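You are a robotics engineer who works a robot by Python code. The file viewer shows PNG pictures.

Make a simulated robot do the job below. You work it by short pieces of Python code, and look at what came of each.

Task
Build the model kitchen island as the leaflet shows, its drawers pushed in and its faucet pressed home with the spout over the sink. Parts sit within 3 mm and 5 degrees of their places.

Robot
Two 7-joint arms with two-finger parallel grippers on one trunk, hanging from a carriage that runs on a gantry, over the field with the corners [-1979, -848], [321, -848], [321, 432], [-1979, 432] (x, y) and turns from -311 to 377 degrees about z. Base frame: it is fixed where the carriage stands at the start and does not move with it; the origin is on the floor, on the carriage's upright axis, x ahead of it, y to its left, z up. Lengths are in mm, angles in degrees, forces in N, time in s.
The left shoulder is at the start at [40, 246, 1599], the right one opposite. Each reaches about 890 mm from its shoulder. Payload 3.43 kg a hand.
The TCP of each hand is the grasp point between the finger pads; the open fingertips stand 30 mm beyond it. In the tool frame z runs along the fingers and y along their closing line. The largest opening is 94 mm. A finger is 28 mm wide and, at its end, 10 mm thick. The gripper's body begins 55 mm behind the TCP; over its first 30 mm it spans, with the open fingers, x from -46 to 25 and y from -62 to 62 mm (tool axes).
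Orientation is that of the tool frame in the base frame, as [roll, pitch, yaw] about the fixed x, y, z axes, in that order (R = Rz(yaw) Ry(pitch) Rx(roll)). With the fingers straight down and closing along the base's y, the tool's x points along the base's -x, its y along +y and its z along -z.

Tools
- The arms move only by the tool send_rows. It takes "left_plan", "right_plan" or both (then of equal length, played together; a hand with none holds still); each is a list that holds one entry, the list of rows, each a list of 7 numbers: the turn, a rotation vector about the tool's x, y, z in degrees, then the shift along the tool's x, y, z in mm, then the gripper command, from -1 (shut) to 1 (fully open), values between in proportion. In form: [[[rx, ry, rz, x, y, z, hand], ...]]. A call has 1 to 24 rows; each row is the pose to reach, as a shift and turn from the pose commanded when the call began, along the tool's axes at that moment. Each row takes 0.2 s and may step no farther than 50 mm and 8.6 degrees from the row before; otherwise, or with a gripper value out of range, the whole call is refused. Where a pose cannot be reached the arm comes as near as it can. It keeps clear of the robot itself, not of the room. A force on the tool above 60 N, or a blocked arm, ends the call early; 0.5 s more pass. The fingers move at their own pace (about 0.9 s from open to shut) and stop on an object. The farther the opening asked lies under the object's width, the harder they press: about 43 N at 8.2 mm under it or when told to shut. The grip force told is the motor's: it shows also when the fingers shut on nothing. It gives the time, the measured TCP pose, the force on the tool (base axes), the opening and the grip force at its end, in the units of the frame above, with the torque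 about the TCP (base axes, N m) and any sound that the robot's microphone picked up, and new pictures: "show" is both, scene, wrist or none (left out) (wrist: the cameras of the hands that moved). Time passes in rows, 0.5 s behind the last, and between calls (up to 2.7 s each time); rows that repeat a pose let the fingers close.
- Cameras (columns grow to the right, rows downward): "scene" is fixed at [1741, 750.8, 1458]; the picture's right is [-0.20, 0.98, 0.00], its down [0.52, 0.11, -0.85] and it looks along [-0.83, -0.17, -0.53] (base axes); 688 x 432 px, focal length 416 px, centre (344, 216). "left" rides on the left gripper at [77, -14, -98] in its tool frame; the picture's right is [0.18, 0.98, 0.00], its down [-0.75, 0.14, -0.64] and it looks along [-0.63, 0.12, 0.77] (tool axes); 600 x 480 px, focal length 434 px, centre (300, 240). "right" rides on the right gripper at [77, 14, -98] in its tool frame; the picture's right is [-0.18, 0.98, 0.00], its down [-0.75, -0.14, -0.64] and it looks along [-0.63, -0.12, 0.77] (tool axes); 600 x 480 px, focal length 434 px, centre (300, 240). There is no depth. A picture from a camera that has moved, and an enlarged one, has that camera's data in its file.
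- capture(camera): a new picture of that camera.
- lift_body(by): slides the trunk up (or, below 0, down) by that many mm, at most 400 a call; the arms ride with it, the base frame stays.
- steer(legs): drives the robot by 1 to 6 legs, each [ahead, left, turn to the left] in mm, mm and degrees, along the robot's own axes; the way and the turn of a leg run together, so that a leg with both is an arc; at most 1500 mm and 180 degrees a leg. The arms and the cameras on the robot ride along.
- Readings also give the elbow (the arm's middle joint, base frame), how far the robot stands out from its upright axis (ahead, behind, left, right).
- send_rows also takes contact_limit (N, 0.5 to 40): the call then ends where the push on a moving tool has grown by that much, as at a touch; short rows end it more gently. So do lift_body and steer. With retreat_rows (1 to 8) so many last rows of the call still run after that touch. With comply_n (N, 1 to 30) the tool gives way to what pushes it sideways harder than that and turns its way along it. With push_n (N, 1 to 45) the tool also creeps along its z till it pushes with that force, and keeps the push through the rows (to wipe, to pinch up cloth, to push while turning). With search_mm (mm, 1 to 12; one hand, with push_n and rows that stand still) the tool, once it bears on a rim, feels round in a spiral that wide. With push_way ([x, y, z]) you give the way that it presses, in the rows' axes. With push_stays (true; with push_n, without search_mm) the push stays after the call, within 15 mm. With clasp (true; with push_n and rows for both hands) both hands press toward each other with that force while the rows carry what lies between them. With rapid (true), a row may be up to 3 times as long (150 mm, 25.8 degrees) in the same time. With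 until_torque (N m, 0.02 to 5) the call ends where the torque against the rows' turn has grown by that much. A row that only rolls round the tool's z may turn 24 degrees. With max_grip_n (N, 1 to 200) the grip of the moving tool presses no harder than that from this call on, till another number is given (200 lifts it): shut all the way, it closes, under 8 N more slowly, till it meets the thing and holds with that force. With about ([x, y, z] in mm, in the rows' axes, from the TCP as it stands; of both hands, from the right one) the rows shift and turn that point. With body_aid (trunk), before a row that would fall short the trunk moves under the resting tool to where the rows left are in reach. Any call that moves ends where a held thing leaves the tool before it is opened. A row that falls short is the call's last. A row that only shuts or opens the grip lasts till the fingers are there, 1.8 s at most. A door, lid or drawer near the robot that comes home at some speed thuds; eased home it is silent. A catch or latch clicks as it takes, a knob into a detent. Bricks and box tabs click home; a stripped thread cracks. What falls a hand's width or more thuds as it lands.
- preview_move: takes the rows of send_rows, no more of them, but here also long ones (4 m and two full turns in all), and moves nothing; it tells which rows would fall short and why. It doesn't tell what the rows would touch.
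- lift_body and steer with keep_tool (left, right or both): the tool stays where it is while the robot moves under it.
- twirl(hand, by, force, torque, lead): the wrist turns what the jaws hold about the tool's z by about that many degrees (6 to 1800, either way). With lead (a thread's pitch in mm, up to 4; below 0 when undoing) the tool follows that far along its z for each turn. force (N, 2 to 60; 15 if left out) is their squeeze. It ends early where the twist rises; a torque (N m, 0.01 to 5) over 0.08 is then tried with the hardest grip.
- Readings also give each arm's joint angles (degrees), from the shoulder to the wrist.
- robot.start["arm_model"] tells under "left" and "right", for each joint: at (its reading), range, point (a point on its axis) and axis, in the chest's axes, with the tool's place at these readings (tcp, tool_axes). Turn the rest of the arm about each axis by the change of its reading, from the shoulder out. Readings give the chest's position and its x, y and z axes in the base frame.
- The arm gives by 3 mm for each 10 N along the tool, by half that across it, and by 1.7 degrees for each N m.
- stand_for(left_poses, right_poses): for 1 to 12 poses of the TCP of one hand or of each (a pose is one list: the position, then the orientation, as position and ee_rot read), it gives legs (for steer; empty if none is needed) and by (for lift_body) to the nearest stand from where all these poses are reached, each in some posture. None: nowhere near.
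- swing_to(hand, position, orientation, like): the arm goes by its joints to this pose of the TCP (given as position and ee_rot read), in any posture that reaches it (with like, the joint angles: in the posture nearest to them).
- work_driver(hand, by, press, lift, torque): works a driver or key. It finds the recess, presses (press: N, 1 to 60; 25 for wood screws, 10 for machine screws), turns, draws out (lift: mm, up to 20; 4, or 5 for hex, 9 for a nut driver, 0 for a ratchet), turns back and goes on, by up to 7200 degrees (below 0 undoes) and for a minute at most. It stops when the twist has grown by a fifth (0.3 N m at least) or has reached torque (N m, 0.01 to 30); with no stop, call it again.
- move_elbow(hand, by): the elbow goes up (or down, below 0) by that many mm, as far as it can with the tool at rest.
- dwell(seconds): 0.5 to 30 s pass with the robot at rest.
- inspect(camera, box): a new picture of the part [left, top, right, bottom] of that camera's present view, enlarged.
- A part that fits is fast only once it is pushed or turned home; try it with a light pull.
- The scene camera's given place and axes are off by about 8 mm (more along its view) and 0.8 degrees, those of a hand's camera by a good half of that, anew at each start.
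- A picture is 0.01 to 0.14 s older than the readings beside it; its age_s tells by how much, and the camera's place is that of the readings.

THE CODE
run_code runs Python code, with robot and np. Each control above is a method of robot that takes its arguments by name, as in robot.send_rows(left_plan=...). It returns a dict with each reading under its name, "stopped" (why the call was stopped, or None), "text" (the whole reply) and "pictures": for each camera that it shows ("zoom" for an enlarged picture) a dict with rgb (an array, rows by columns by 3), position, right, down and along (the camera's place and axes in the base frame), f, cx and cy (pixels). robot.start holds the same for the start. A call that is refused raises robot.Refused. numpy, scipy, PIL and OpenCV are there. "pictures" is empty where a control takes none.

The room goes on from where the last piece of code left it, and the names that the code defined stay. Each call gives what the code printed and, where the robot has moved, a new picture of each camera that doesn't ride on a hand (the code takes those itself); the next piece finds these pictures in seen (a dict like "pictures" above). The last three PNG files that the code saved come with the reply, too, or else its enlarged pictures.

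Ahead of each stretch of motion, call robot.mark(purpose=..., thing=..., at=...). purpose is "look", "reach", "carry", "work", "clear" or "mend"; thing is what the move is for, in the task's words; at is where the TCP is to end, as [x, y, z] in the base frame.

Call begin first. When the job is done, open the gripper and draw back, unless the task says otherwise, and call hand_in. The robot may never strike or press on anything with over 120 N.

Request:
begin()

```text
The code runs in /workdir/runs/start0.
clock: 0.0
left_position: [239.8, 308.9, 1132.3]
left_ee_rot: [-180.0, 0.0, -180.0]
left_contact_force: [0.5, 0.2, 0.7]
left_ft_torque: [0.0, 0.0, -0.01]
left_gripper_width: 94.0
left_grip_force: 0.1
left_joint angles: [-31.8, -2.0, 8.4, 131.1, 16.3, -99.7, -24.3]
left_elbow: [-111.0, 237.5, 1295.5]
right_position: [390.9, 29.4, 1132.2]
right_ee_rot: [-180.0, 0.0, -180.0]
right_contact_force: [0.0, 0.1, -0.1]
right_ft_torque: [-0.01, -0.01, -0.02]
right_gripper_width: 93.8
right_grip_force: 0.1
right_joint angles: [7.6, -5.9, -37.7, 93.6, -0.1, -103.2, 38.2]
right_elbow: [109.4, -190.8, 1266.3]
trunk travel left (down, up): [-752.0, 29.0]
robot x, y, heading: [-0.5, 3.4, -0.2]
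stands out: [445.0, 180.0, 372.0, 309.0]
chest position: [-0.7, 0.5, 1599.4]
chest axes: [[1.0, 0.0, 0.0], [0.0, 1.0, 0.0], [0.0, 0.0, 1.0]]
at 0 s; pictures: scene
```

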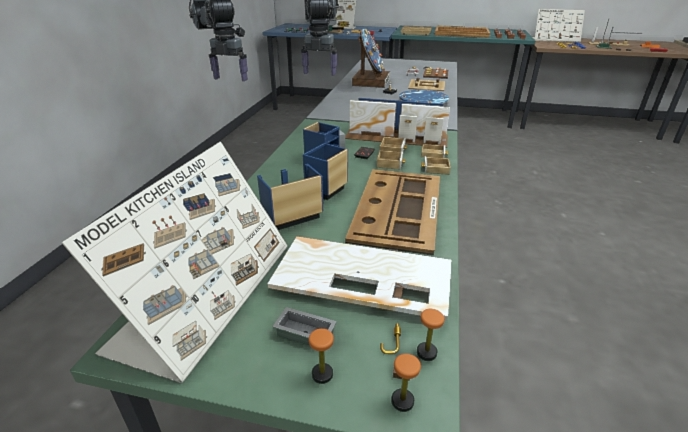

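```python
print(robot.start.keys())
print(robot.start['text'])
print(robot.start['arm_model'])
from PIL import Image
p=robot.start['pictures']['scene']
print({k:v for k,v in p.items() if k!='rgb'})
r=robot.inspect(camera='scene',box=[55,135,295,385])
print(r['pictures']['zoom']['rgb'].shape)
r=robot.inspect(camera='scene',box=[245,80,475,250])
r=robot.inspect(camera='scene',box=[250,225,480,420])
```

```text
dict_keys(['stopped', 'text', 'clock', 'left_position', 'left_ee_rot', 'left_contact_force', 'left_ft_torque', 'left_gripper_width', 'left_grip_force', 'left_joint angles', 'left_elbow', 'right_position', 'right_ee_rot', 'right_contact_force', 'right_ft_torque', 'right_gripper_width', 'right_grip_force', 'right_joint angles', 'right_elbow', 'trunk travel left (down, up)', 'robot x, y, heading', 'stands out', 'chest position', 'chest axes', 'pictures', 'arm_model'])
clock: 0.0
left_position: [239.8, 308.9, 1132.3]
left_ee_rot: [-180.0, 0.0, -180.0]
left_contact_force: [0.5, 0.2, 0.7]
left_ft_torque: [0.0, 0.0, -0.01]
left_gripper_width: 94.0
left_grip_force: 0.1
left_joint angles: [-31.8, -2.0, 8.4, 131.1, 16.3, -99.7, -24.3]
left_elbow: [-111.0, 237.5, 1295.5]
right_position: [390.9, 29.4, 1132.2]
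right_ee_rot: [-180.0, 0.0, -180.0]
right_contact_force: [0.0, 0.1, -0.1]
right_ft_torque: [-0.01, -0.01, -0.02]
right_gripper_width: 93.8
right_grip_force: 0.1
right_joint angles: [7.6, -5.9, -37.7, 93.6, -0.1, -103.2, 38.2]
right_elbow: [109.4, -190.8, 1266.3]
trunk travel left (down, up): [-752.0, 29.0]
robot x, y, heading: [-0.5, 3.4, -0.2]
stands out: [445.0, 180.0, 372.0, 309.0]
chest position: [-0.7, 0.5, 1599.4]
chest axes: [[1.0, 0.0, 0.0], [0.0, 1.0, 0.0], [0.0, 0.0, 1.0]]
{'left': {'at': [-31.8, -1.99, 8.37, 131.08, 16.34, -99.71, -24.29], 'range': [[-66.0, 170.0], [-23.0, 147.0], [-147.0, 147.0], [2.0, 144.0], [-84.0, 84.0], [-115.0, 115.0], [-172.0, 172.0]], 'point': [[40.0, 173.2, 0.0], [40.0, 246.2, 0.0], [-13.5, 242.6, -86.3], [-112.2, 238.9, -304.2], [169.4, 278.6, -289.2], [239.6, 310.3, -276.0], [239.6, 310.3, -331.0]], 'axis': [[0.0, -1.0, 0.0], [0.8499, 0.0, -0.527], [0.5267, 0.0348, 0.8494], [0.1418, -0.9888, -0.0475], [-0.1537, -0.0694, 0.9857], [0.4112, -0.9115, 0.0], [-0.0001, 0.0, 1.0]], 'slides': [False, False, False, False, False, False, False], 'tcp': [239.6, 310.3, -466.0], 'tool_axes': [[-1.0, 0.0001, -0.0001], [0.0001, 1.0, 0.0], [0.0001, 0.0, -1.0]]}, 'right': {'at': [7.58, -5.94, -37.73, 93.56, -0.12, -103.18, 38.24], 'range': [[-66.0, 170.0], [-23.0, 147.0], [-147.0, 147.0], [2.0, 144.0], [-84.0, 84.0], [-115.0, 115.0], [-172.0, 172.0]], 'point': [[40.0, -173.2, 0.0], [40.0, -246.2, 0.0], [53.3, -235.7, -100.2], [108.7, -192.1, -328.8], [331.1, -17.5, -294.7], [390.9, 29.5, -276.9], [390.9, 29.6, -331.9]], 'axis': [[0.0, -1.0, 0.0], [-0.9913, 0.0, -0.1319], [0.1312, 0.1035, -0.9859], [0.6173, -0.7867, -0.0005], [0.1791, 0.1412, -0.9736], [0.6189, -0.7855, 0.0], [0.0, 0.0, -1.0]], 'slides': [False, False, False, False, False, False, False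], 'tcp': [390.9, 29.6, -466.9], 'tool_axes': [[-1.0, 0.0, 0.0], [0.0, 1.0, 0.0], [0.0, 0.0, -1.0]]}}
{'position': array([1741. ,  750.8, 1458. ]), 'right': array([-0.204,  0.979,  0.   ]), 'down': array([ 0.5164,  0.1076, -0.8496]), 'along': array([-0.8317, -0.1733, -0.5275]), 'f': 416.0, 'cx': 344.0, 'cy': 216.0, 'age_s': 0.085}
(432, 688, 3)
at 0 s; pictures: 002_zoom.png, 003_zoom.png, 004_zoom.png
```

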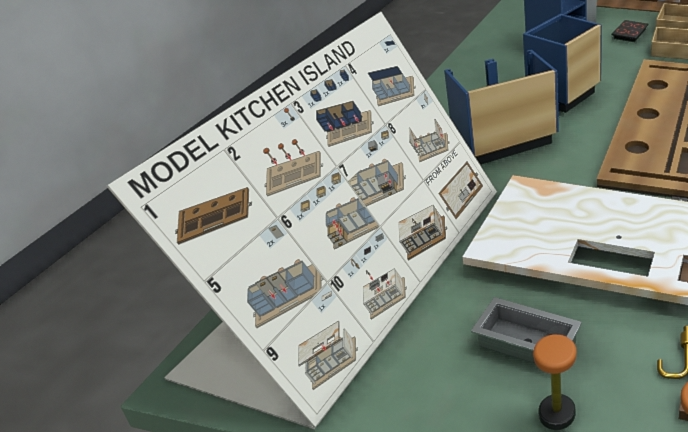

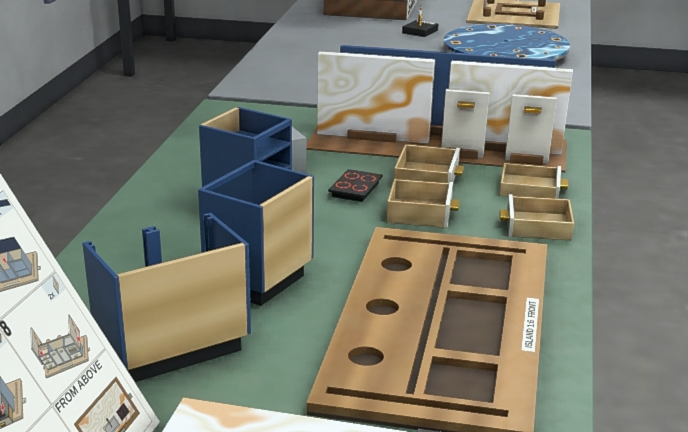

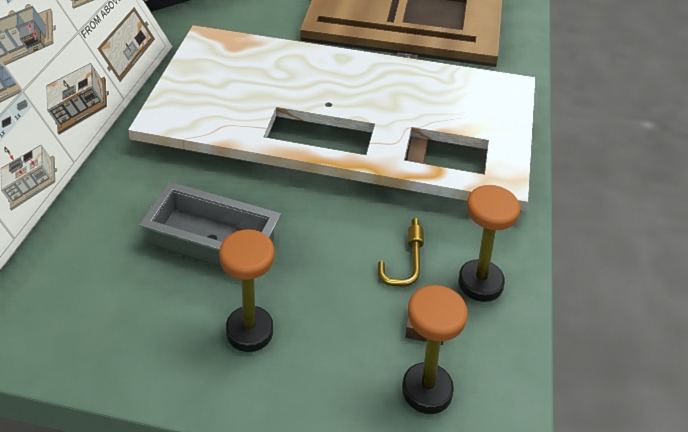

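```python
import cv2, os
def zoom(cam,box):
    r=robot.inspect(camera=cam,box=[int(v) for v in box])
    return r['pictures']['zoom']
def save(name,im):
    Image.fromarray(np.ascontiguousarray(im).astype(np.uint8)).save(name)
def ray(p,u,v):
    d=np.array(p['along'])+np.array(p['right'])*(u-p['cx'])/p['f']+np.array(p['down'])*(v-p['cy'])/p['f']
    return d/np.linalg.norm(d)
def atz(p,u,v,z):
    d=ray(p,u,v);o=np.array(p['position']);return o+d*(z-o[2])/d[2]
def proj(p,X):
    X=np.atleast_2d(X)-np.array(p['position'])
    M=np.array([p['right'],p['down'],p['along']]).T
    c=np.linalg.solve(M,X.T).T
    return np.stack([p['cx']+p['f']*c[:,0]/c[:,2],p['cy']+p['f']*c[:,1]/c[:,2]],1)
S0=robot.start['pictures']['scene']
z=zoom('scene',[100,200,214,272])
print({k:v for k,v in z.items() if k!='rgb'},z['rgb'].shape)
# mosaic at 6x of whole leaflet
def mosaic(cam,x0,y0,x1,y1,sc=6,W=688,H=432):
    tw,th=int(W/sc),int(H/sc)
    base=robot.capture(camera=cam)['pictures'][cam]
    out=np.zeros(((y1-y0)*sc,(x1-x0)*sc,3),np.uint8)
    P=dict(base);P['f']=base['f']*sc;P['cx']=(base['cx']-x0)*sc;P['cy']=(base['cy']-y0)*sc
    for y in range(y0,y1,th-4):
        for x in range(x0,x1,tw-4):
            xx=min(x,W-tw);yy=min(y,H-th)
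            z=zoom(cam,[xx,yy,xx+tw,yy+th])
            Kz=np.array([[z['f'],0,z['cx']],[0,z['f'],z['cy']],[0,0,1]]);Kp=np.array([[P['f'],0,P['cx']],[0,P['f'],P['cy']],[0,0,1]])
            Mz=np.array([z['right'],z['down'],z['along']]).T;Mp=np.array([P['right'],P['down'],P['along']]).T
            T=np.array([[1,0,-.5],[0,1,-.5],[0,0,1]])
            Hm=T@Kp@np.linalg.inv(Mp)@Mz@np.linalg.inv(Kz)@np.linalg.inv(T)
            w=cv2.warpPerspective(z['rgb'],Hm,out.shape[1::-1],flags=cv2.INTER_CUBIC)
            m=cv2.warpPerspective(np.ones(z['rgb'].shape[:2],np.uint8),Hm,out.shape[1::-1],flags=cv2.INTER_NEAREST)
            m=cv2.erode(m,np.ones((5,5),np.uint8))
            out[m>0]=w[m>0]
    P['rgb']=out
    return P
LM=mosaic('scene',55,135,295,390)
save('leaf_m.png',LM['rgb'])
```

```text
{'position': array([1741. ,  750.8, 1458. ]), 'right': array([-0.204,  0.979,  0.   ]), 'down': array([ 0.5164,  0.1076, -0.8496]), 'along': array([-0.8317, -0.1733, -0.5275]), 'f': 2495.8, 'cx': 1466.0, 'cy': 96.0, 'age_s': 0.085} (432, 688, 3)
at 0 s; pictures: leaf_m.png
```

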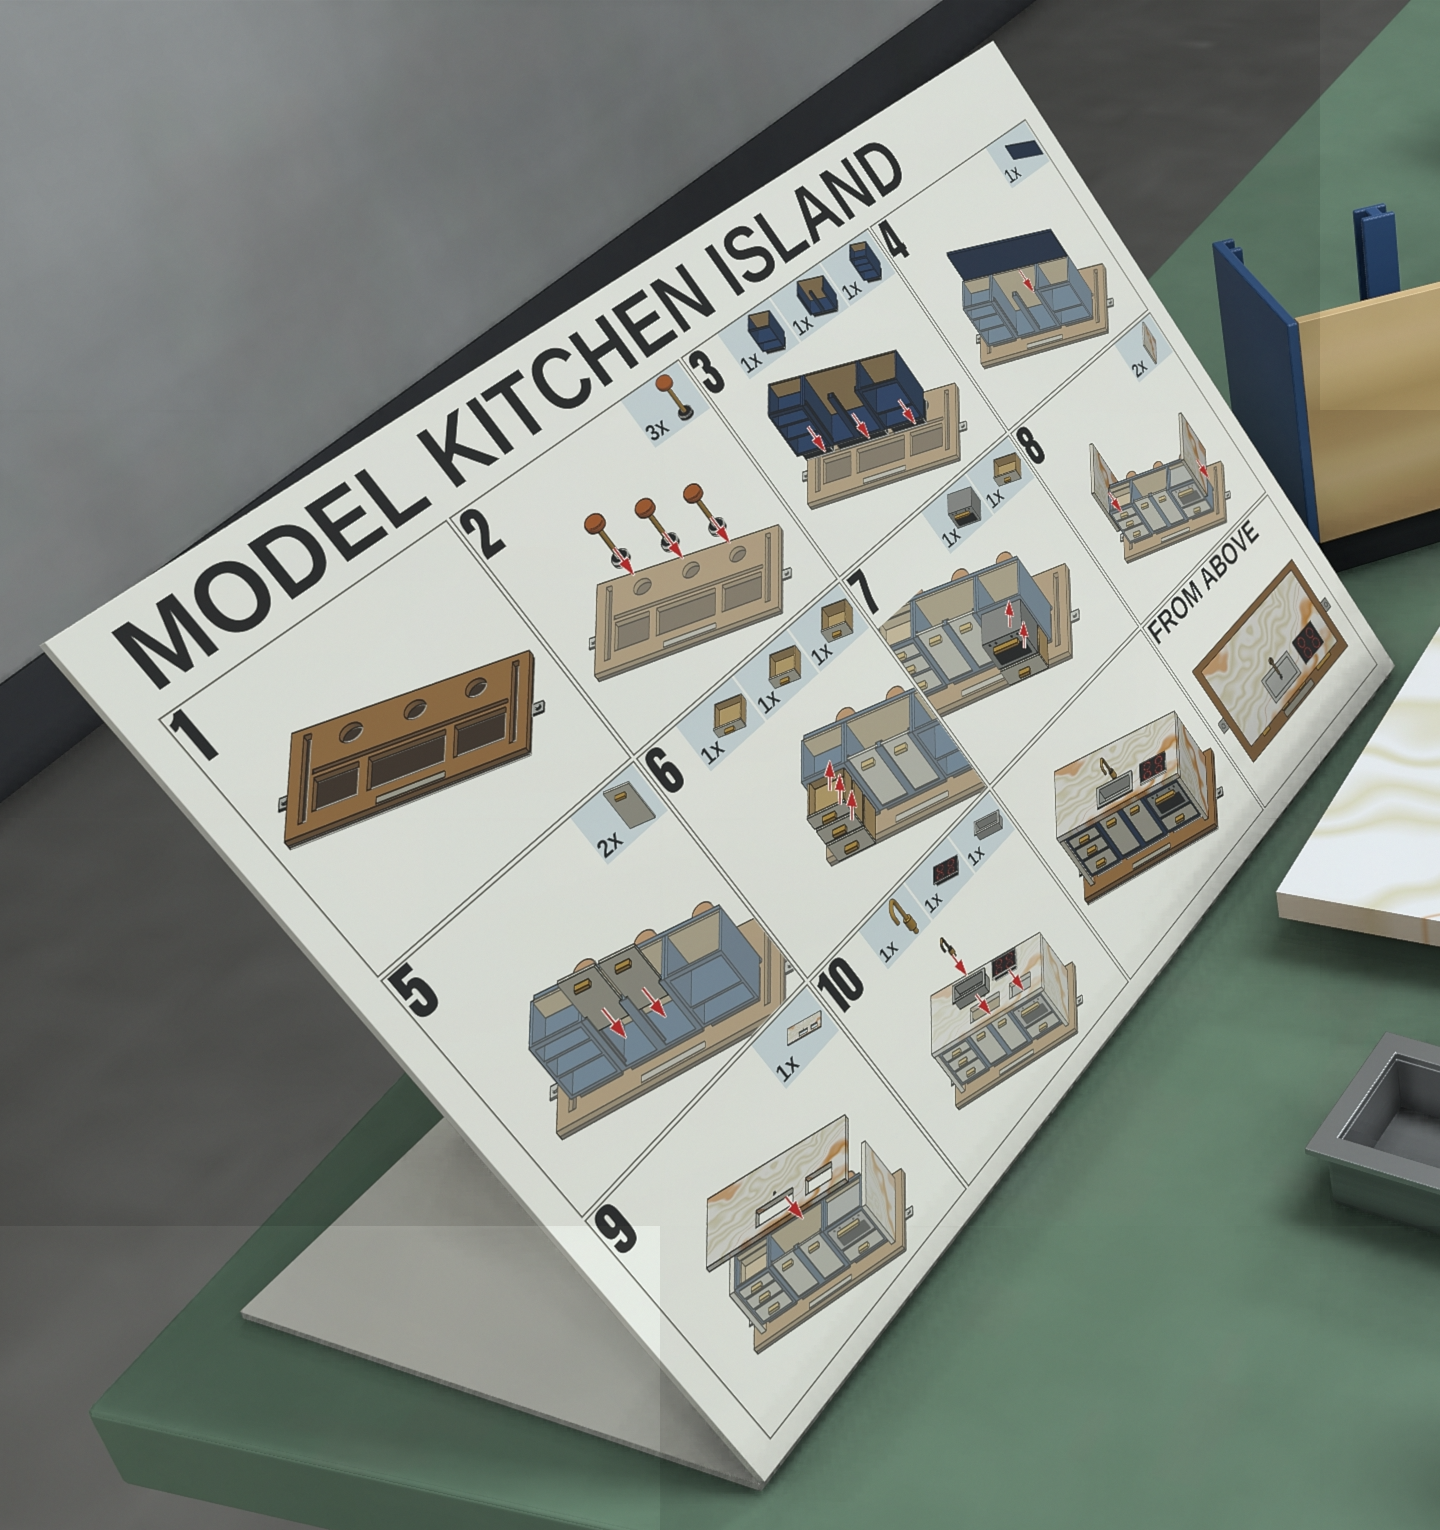

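```python
src=np.float32([[46,642],[993,42],[1393,664],[765,1480]])
Wd,Hd=2800,2000
Hm=cv2.getPerspectiveTransform(src,np.float32([[0,0],[Wd,0],[Wd,Hd],[0,Hd]]))
LR=cv2.warpPerspective(LM['rgb'],Hm,(Wd,Hd),flags=cv2.INTER_CUBIC)
save('leaf_a.png',LR[200:,:1420])
save('leaf_b.png',LR[200:,1380:])
PM=mosaic('scene',245,80,475,260)
save('parts_a.png',PM['rgb'])
```

```text
at 0 s; pictures: leaf_a.png, leaf_b.png, parts_a.png
```

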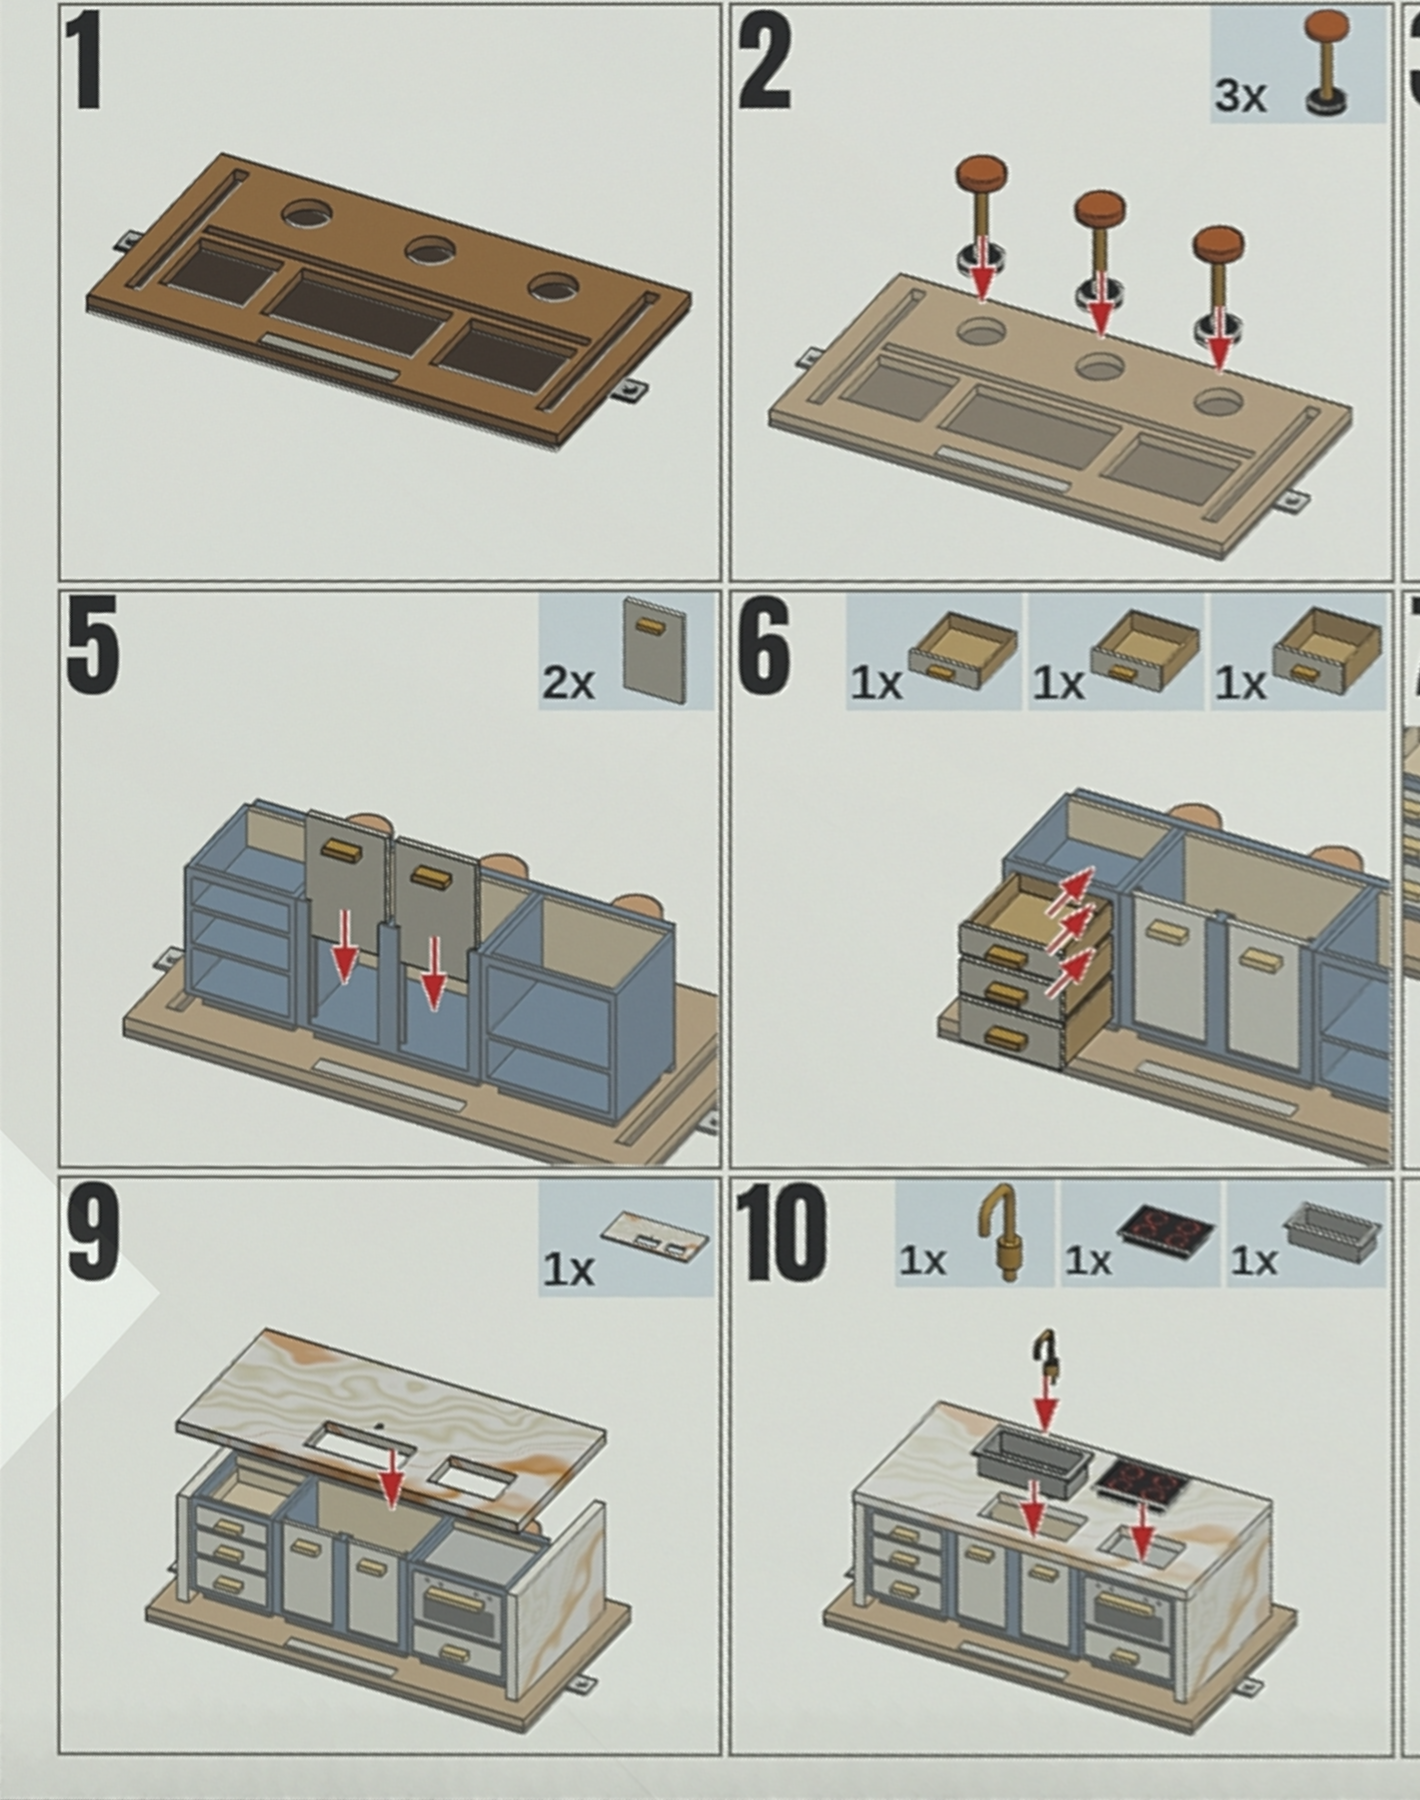

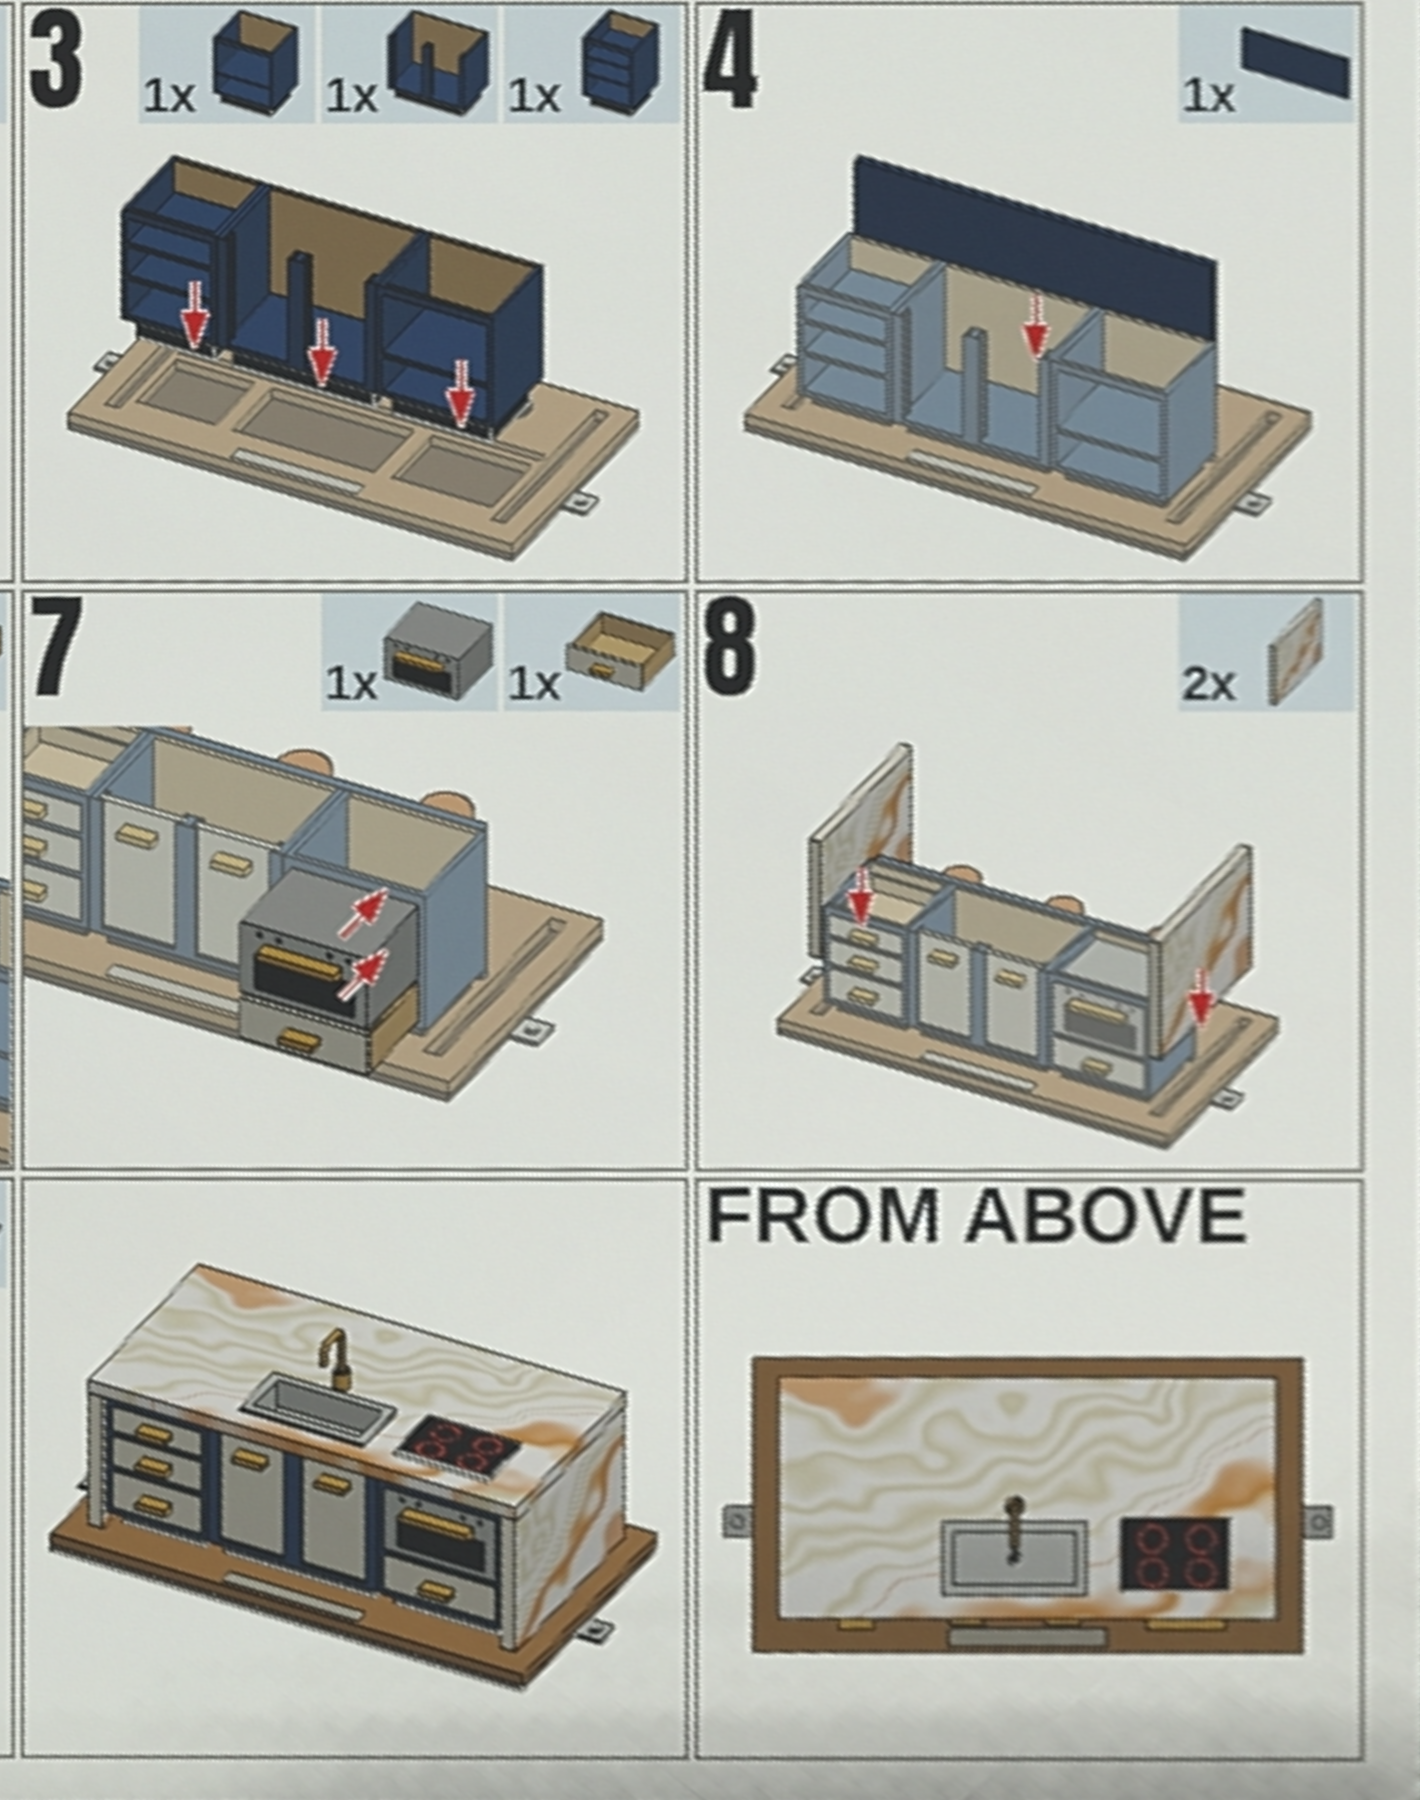

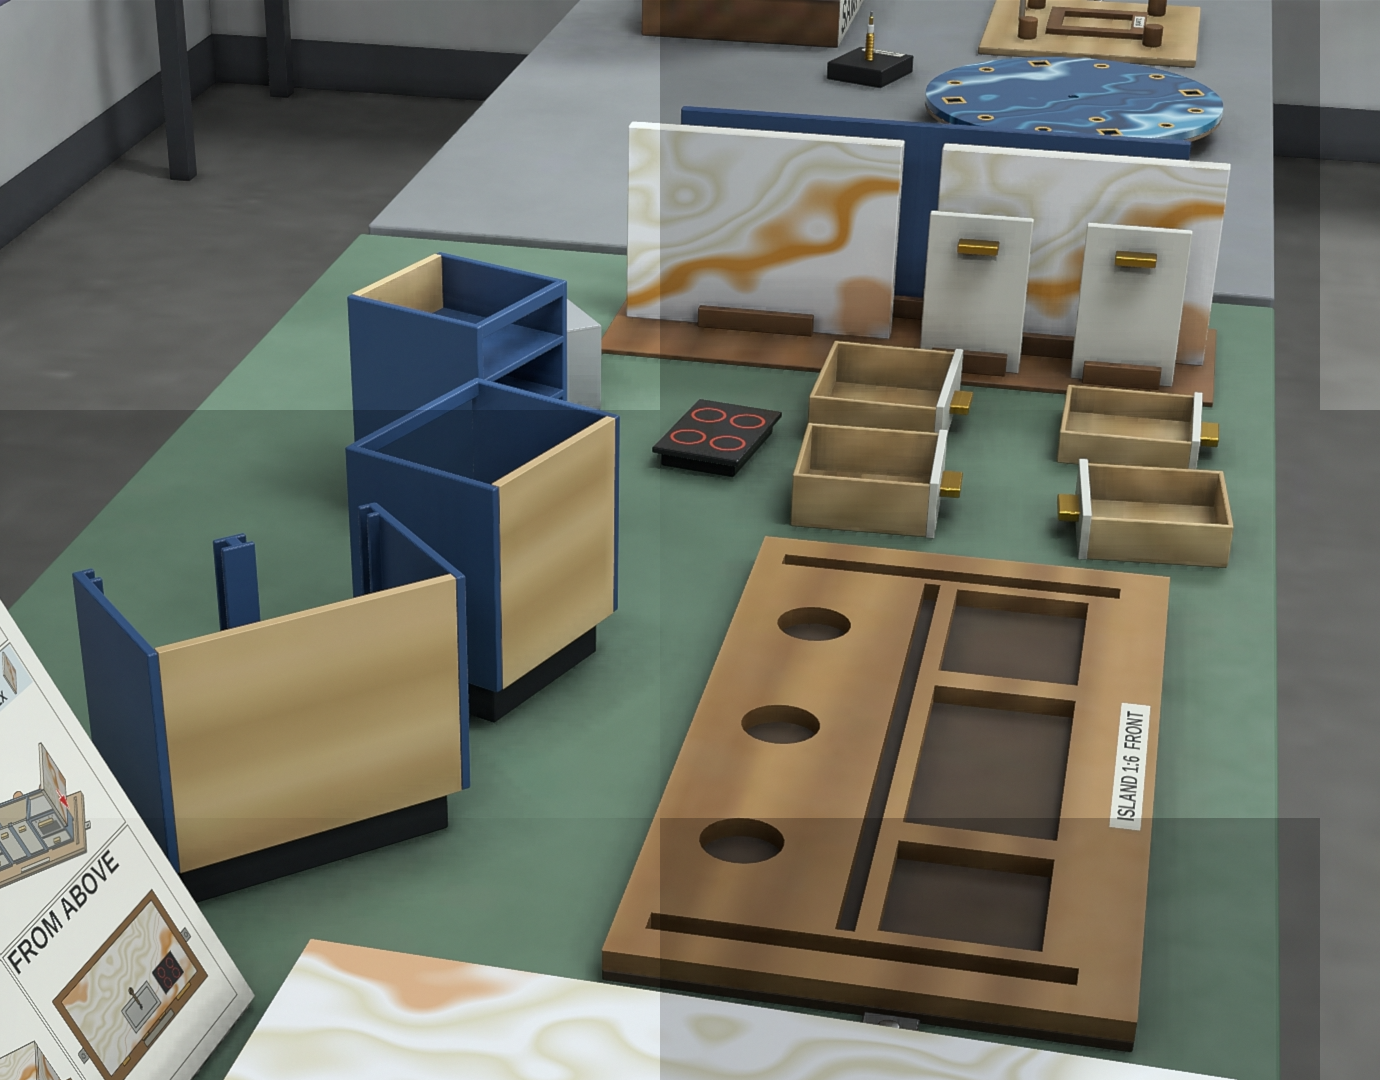

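```python
PN=mosaic('scene',250,225,480,420)
save('parts_b.png',PN['rgb'])
L0=robot.capture(camera='left')['pictures']['left'];R0=robot.capture(camera='right')['pictures']['right']
save('l0.png',L0['rgb']);save('r0.png',R0['rgb'])
for p in (L0,R0):print({k:v for k,v in p.items() if k!='rgb'})
for z in (700,750,800,850):
    print(z,[atz(S0,u,v,z).round() for u,v in [(458,131),(305,119),(458,425),(70,370)]])
```

```text
{'position': array([ 162.7,  296.2, 1231.3]), 'right': array([-0.1839,  0.9829, -0.0015]), 'down': array([0.754 , 0.142 , 0.6415]), 'along': array([ 0.6307,  0.1169, -0.7671]), 'f': 434.2, 'cx': 300.0, 'cy': 240.0, 'age_s': 0.044}
{'position': array([ 314.1,   44.5, 1229.6]), 'right': array([ 1.845e-01,  9.828e-01, -1.000e-04]), 'down': array([ 0.7528, -0.1413,  0.6429]), 'along': array([ 0.6319, -0.1187, -0.766 ]), 'f': 434.2, 'cx': 300.0, 'cy': 240.0, 'age_s': 0.016}
700 [array([-386.,  907.,  700.]), array([-406.,   83.,  700.]), array([1242.,  869.,  700.]), array([1285.,   50.,  700.])]
750 [array([-246.,  897.,  750.]), array([-264.,  127.,  750.]), array([1275.,  861.,  750.]), array([1315.,   96.,  750.])]
800 [array([-105.,  887.,  800.]), array([-123.,  171.,  800.]), array([1308.,  854.,  800.]), array([1345.,  143.,  800.])]
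850 [array([ 35., 876., 850.]), array([ 19., 215., 850.]), array([1341.,  846.,  850.]), array([1376.,  189.,  850.])]
at 0 s; pictures: parts_b.png, l0.png, r0.png
```

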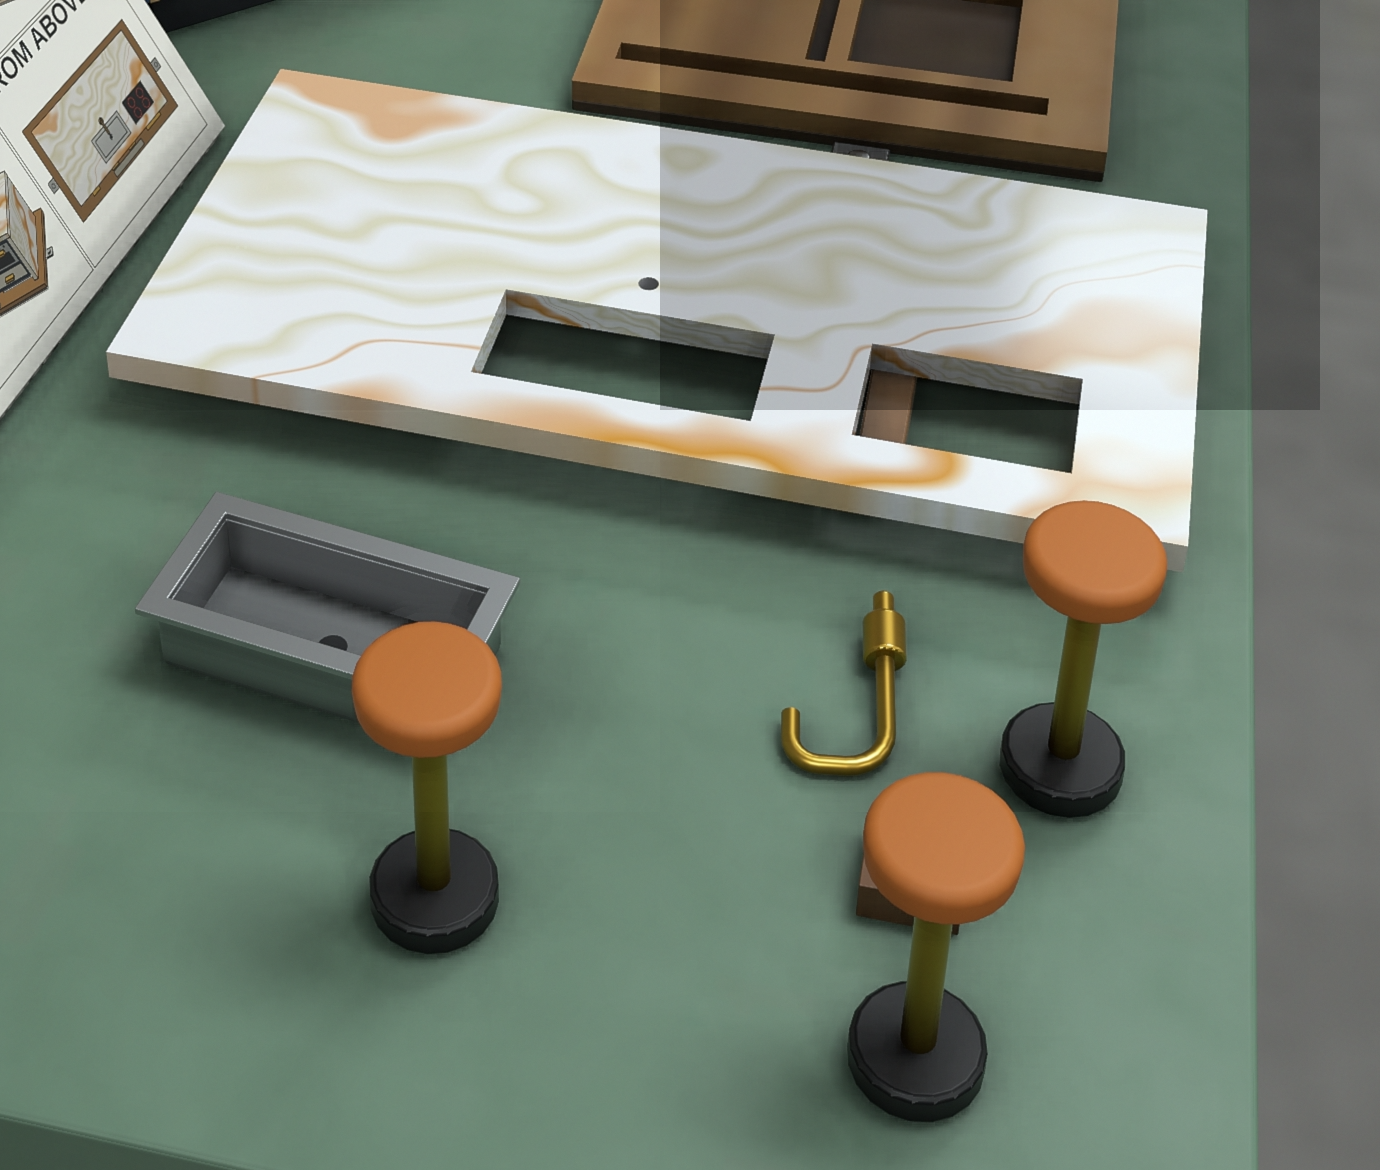

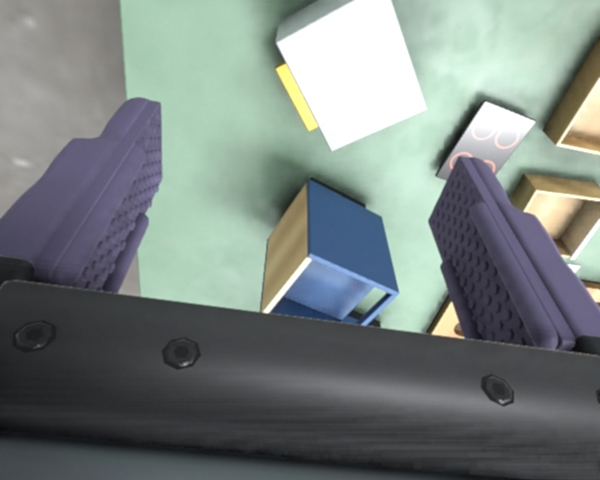

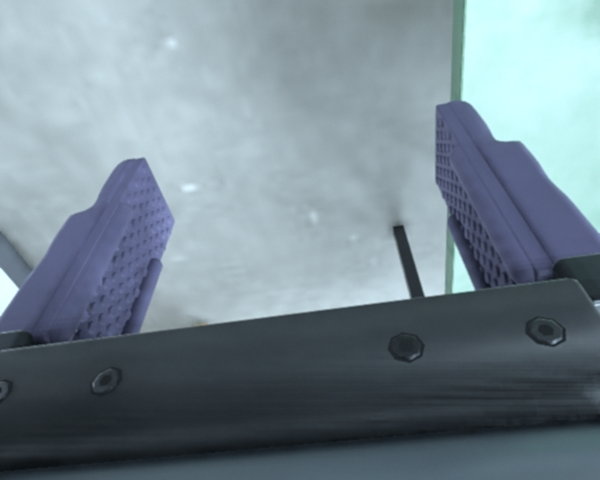

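```python
def mosaic(cam,x0=0,y0=0,x1=None,y1=None,sc=6):
    base=robot.capture(camera=cam)['pictures'][cam]
    H,W=base['rgb'].shape[:2]
    x1=x1 or W;y1=y1 or H
    tw,th=int(W/sc),int(H/sc)
    out=np.zeros((int((y1-y0)*sc),int((x1-x0)*sc),3),np.uint8)
    P=dict(base);P['f']=base['f']*sc;P['cx']=(base['cx']-x0)*sc;P['cy']=(base['cy']-y0)*sc
    for y in range(y0,y1-3,th-4):
        for x in range(x0,x1-3,tw-4):
            xx=min(x,W-tw);yy=min(y,H-th)
            z=zoom(cam,[xx,yy,xx+tw,yy+th])
            Kz=np.array([[z['f'],0,z['cx']],[0,z['f'],z['cy']],[0,0,1]]);Kp=np.array([[P['f'],0,P['cx']],[0,P['f'],P['cy']],[0,0,1]])
            Mz=np.array([z['right'],z['down'],z['along']]).T;Mp=np.array([P['right'],P['down'],P['along']]).T
            T=np.array([[1,0,-.5],[0,1,-.5],[0,0,1]])
            Hm=T@Kp@np.linalg.inv(Mp)@Mz@np.linalg.inv(Kz)@np.linalg.inv(T)
            w=cv2.warpPerspective(z['rgb'],Hm,out.shape[1::-1],flags=cv2.INTER_CUBIC)
            m=cv2.warpPerspective(np.ones(z['rgb'].shape[:2],np.uint8),Hm,out.shape[1::-1],flags=cv2.INTER_NEAREST)
            m=cv2.erode(m,np.ones((3,3),np.uint8),borderValue=1)
            out[m>0]=w[m>0]
    P['rgb']=out
    return P
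LA=mosaic('left',100,0,600,360,sc=3)
save('la.png',LA['rgb'])
def tri(*obs):
    A=np.zeros((3,3));b=np.zeros(3)
    for p,u,v in obs:
        d=ray(p,u,v);M=np.eye(3)-np.outer(d,d);A+=M;b+=M@np.array(p['position'])
    X=np.linalg.solve(A,b)
    e=[np.linalg.norm(np.cross(ray(p,u,v),X-np.array(p['position']))) for p,u,v in obs]
    return X.round(1),np.round(e,1)
```

```text
at 0 s; pictures: la.png
```

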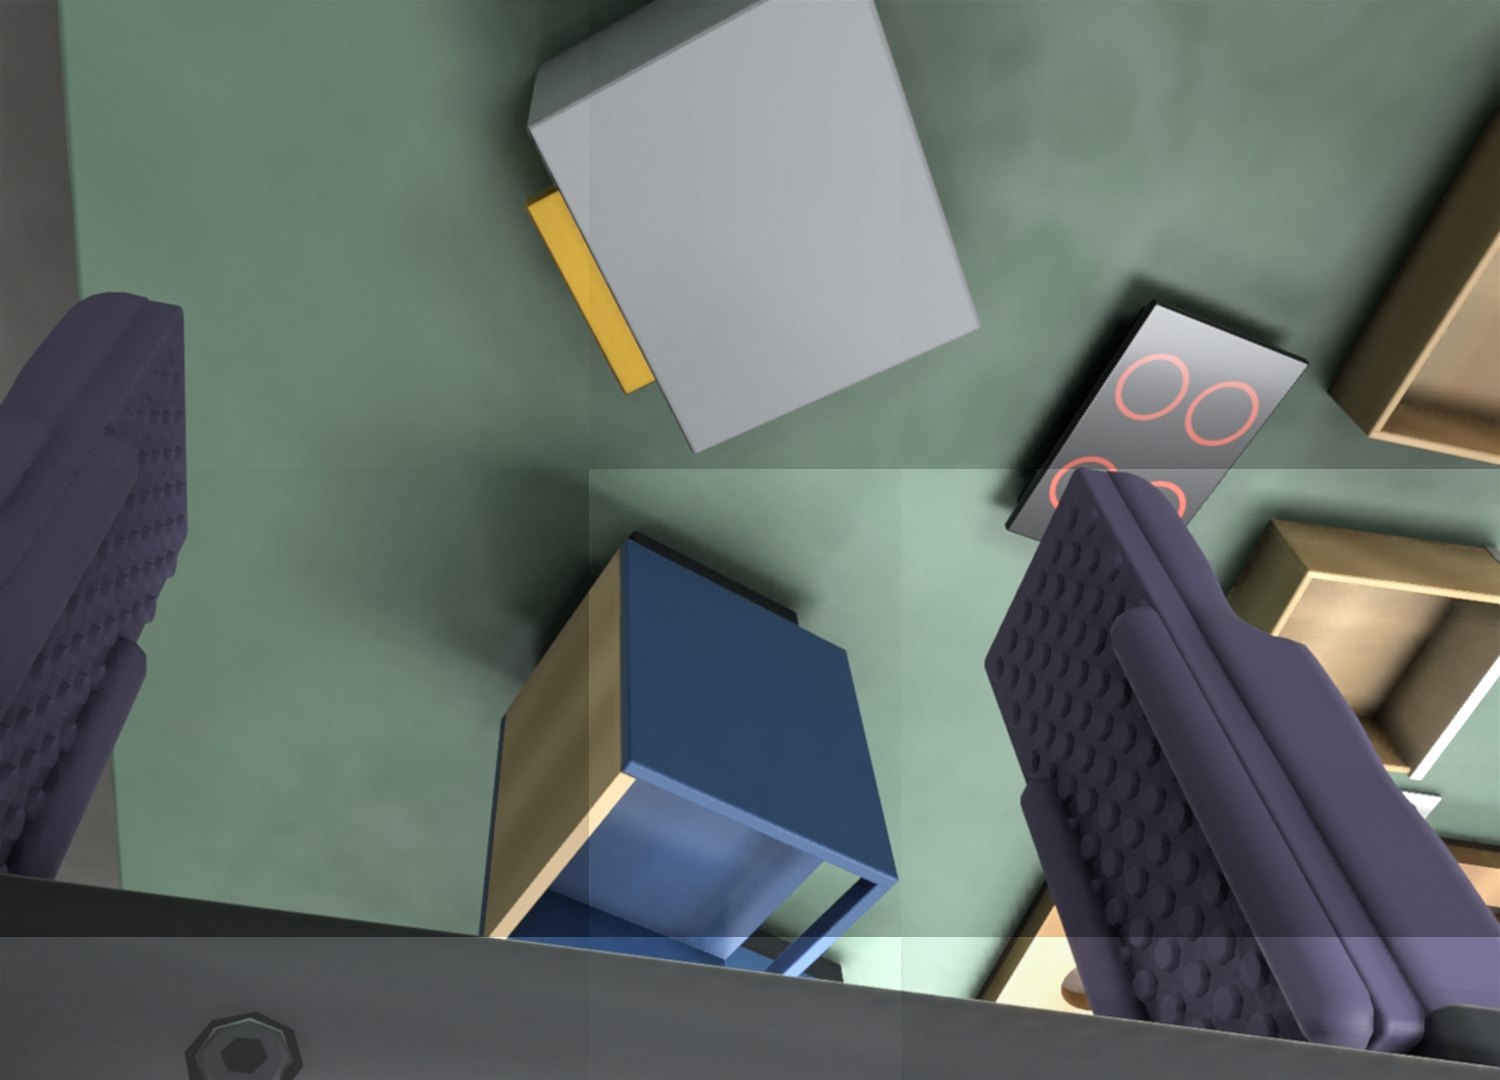

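```python
print('cooktop',tri((LA,1157,302),(PM,701,399)),tri((LA,1308,362),(PM,781,410)),tri((LA,1007,527),(PM,653,449)))
print('cab top',tri((LA,626,762),(PM,440,254)),tri((LA,897,880),(PM,567,281)))
print('oven',tri((LA,979,326),(PM,601,325)))
print('drawer',tri((LA,1308,572),(PM,809,424)),tri((LA,1368,435),(PM,810,395)),tri((LA,1330,392),(PM,810,428)))
```

```text
cooktop (array([283.3, 504.3, 845.6]), array([12.5, 12.5])) (array([293.1, 558.4, 846.2]), array([11.1, 11.1])) (array([366.7, 488.8, 846.7]), array([12.4, 12.4]))
cab top (array([386. , 360.8, 970.2]), array([15.8, 15.8])) (array([421.2, 446.8, 969. ]), array([13.5, 13.5]))
oven (array([283.6, 437.9, 890.7]), array([13.9, 13.9]))
drawer (array([356. , 584.5, 865.4]), array([10., 10.])) (array([306.5, 578.3, 863.1]), array([10.5, 10.5])) (array([303.6, 577.1, 839.3]), array([12.5, 12.5]))
at 0 s; pictures: none, as the robot has not moved
```

```python
zt=830
def show(n,p,pts,z):
    print(n,[tuple(atz(p,u,v,z).round()[:2].astype(int).tolist()) for u,v in pts])
show('table',PM,[(360,236),(1273,308),(1278,1070),(0,615)],zt)
show('table',PN,[(1255,1160),(0,1115),(240,1168)],zt)
show('base',PM,[(766,537),(1170,577),(1136,1023),(603,950)],zt+18)
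show('holes',PM,[(814,623),(781,724),(742,840)],zt+18)
show('pocketR',PM,[(956,590),(1089,603),(1078,685),(939,670)],zt+18)
show('pocketM',PM,[(935,686),(1075,701),(1057,839),(905,821)],zt+18)
show('pocketL',PM,[(899,841),(1054,860),(1043,950),(879,930)],zt+18)
show('stool feet',PN,[(434,882),(1063,753),(918,1043)],zt+12)
show('top',PN,[(280,69),(1207,210),(1188,547),(107,352)],zt+35)
show('sink',PN,[(218,492),(520,578),(135,610)],zt+35)
show('faucet',PN,[(883,595),(885,760),(790,712)],zt+6)
show('sinkcab',PM,[(73,573),(155,653),(463,576),(372,504)],970)
show('ovencab',PM,[(346,449),(497,489),(619,419),(478,379)],970)
show('drawercab',PM,[(348,297),(479,325),(567,281),(440,254)],970)
show('rack',PM,[(603,350),(1213,402),(1217,330)],zt+4)
show('leaflet',LM,[(765,1485),(1393,664),(241,1314)],zt)
show('d1',PM,[(836,342),(963,350),(944,408),(810,395)],864)
show('d2',PM,[(809,424),(947,430),(938,484),(793,474)],866)
show('d3',PM,[(1068,386),(1202,393),(1199,441),(1060,431)],858)
show('d4',PM,[(1080,460),(1225,467),(1233,527),(1082,518)],858)
save('sc_top.png',mosaic('scene',150,0,380,110,sc=6)['rgb'])
```

```text
table [(-33, 199), (-16, 877), (887, 859), (613, 183)]
table [(1316, 851), (1372, 517), (1373, 586)]
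base [(467, 585), (472, 809), (891, 800), (884, 576)]
holes [(566, 625), (676, 623), (786, 621)]
pocketR [(512, 695), (513, 766), (606, 765), (605, 694)]
pocketM [(622, 694), (623, 764), (756, 761), (754, 692)]
pocketL [(772, 691), (774, 761), (846, 760), (845, 690)]
stool feet [(1284, 617), (1199, 795), (1308, 760)]
top [(925, 460), (944, 838), (1127, 830), (1108, 452)]
sink [(1167, 513), (1184, 620), (1222, 505)]
faucet [(1140, 734), (1208, 741), (1195, 710)]
sinkcab [(820, 325), (883, 386), (788, 494), (724, 434)]
ovencab [(665, 404), (696, 486), (602, 526), (565, 445)]
drawercab [(463, 344), (490, 426), (413, 458), (383, 376)]
rack [(170, 430), (179, 834), (47, 837)]
leaflet [(1346, 381), (922, 431), (1323, 190)]
d1 [(201, 590), (198, 672), (297, 669), (293, 586)]
d2 [(343, 592), (336, 674), (415, 676), (418, 592)]
d3 [(231, 741), (225, 824), (302, 823), (304, 740)]
d4 [(345, 754), (338, 838), (422, 842), (427, 758)]
at 0 s; pictures: sc_top.png
```

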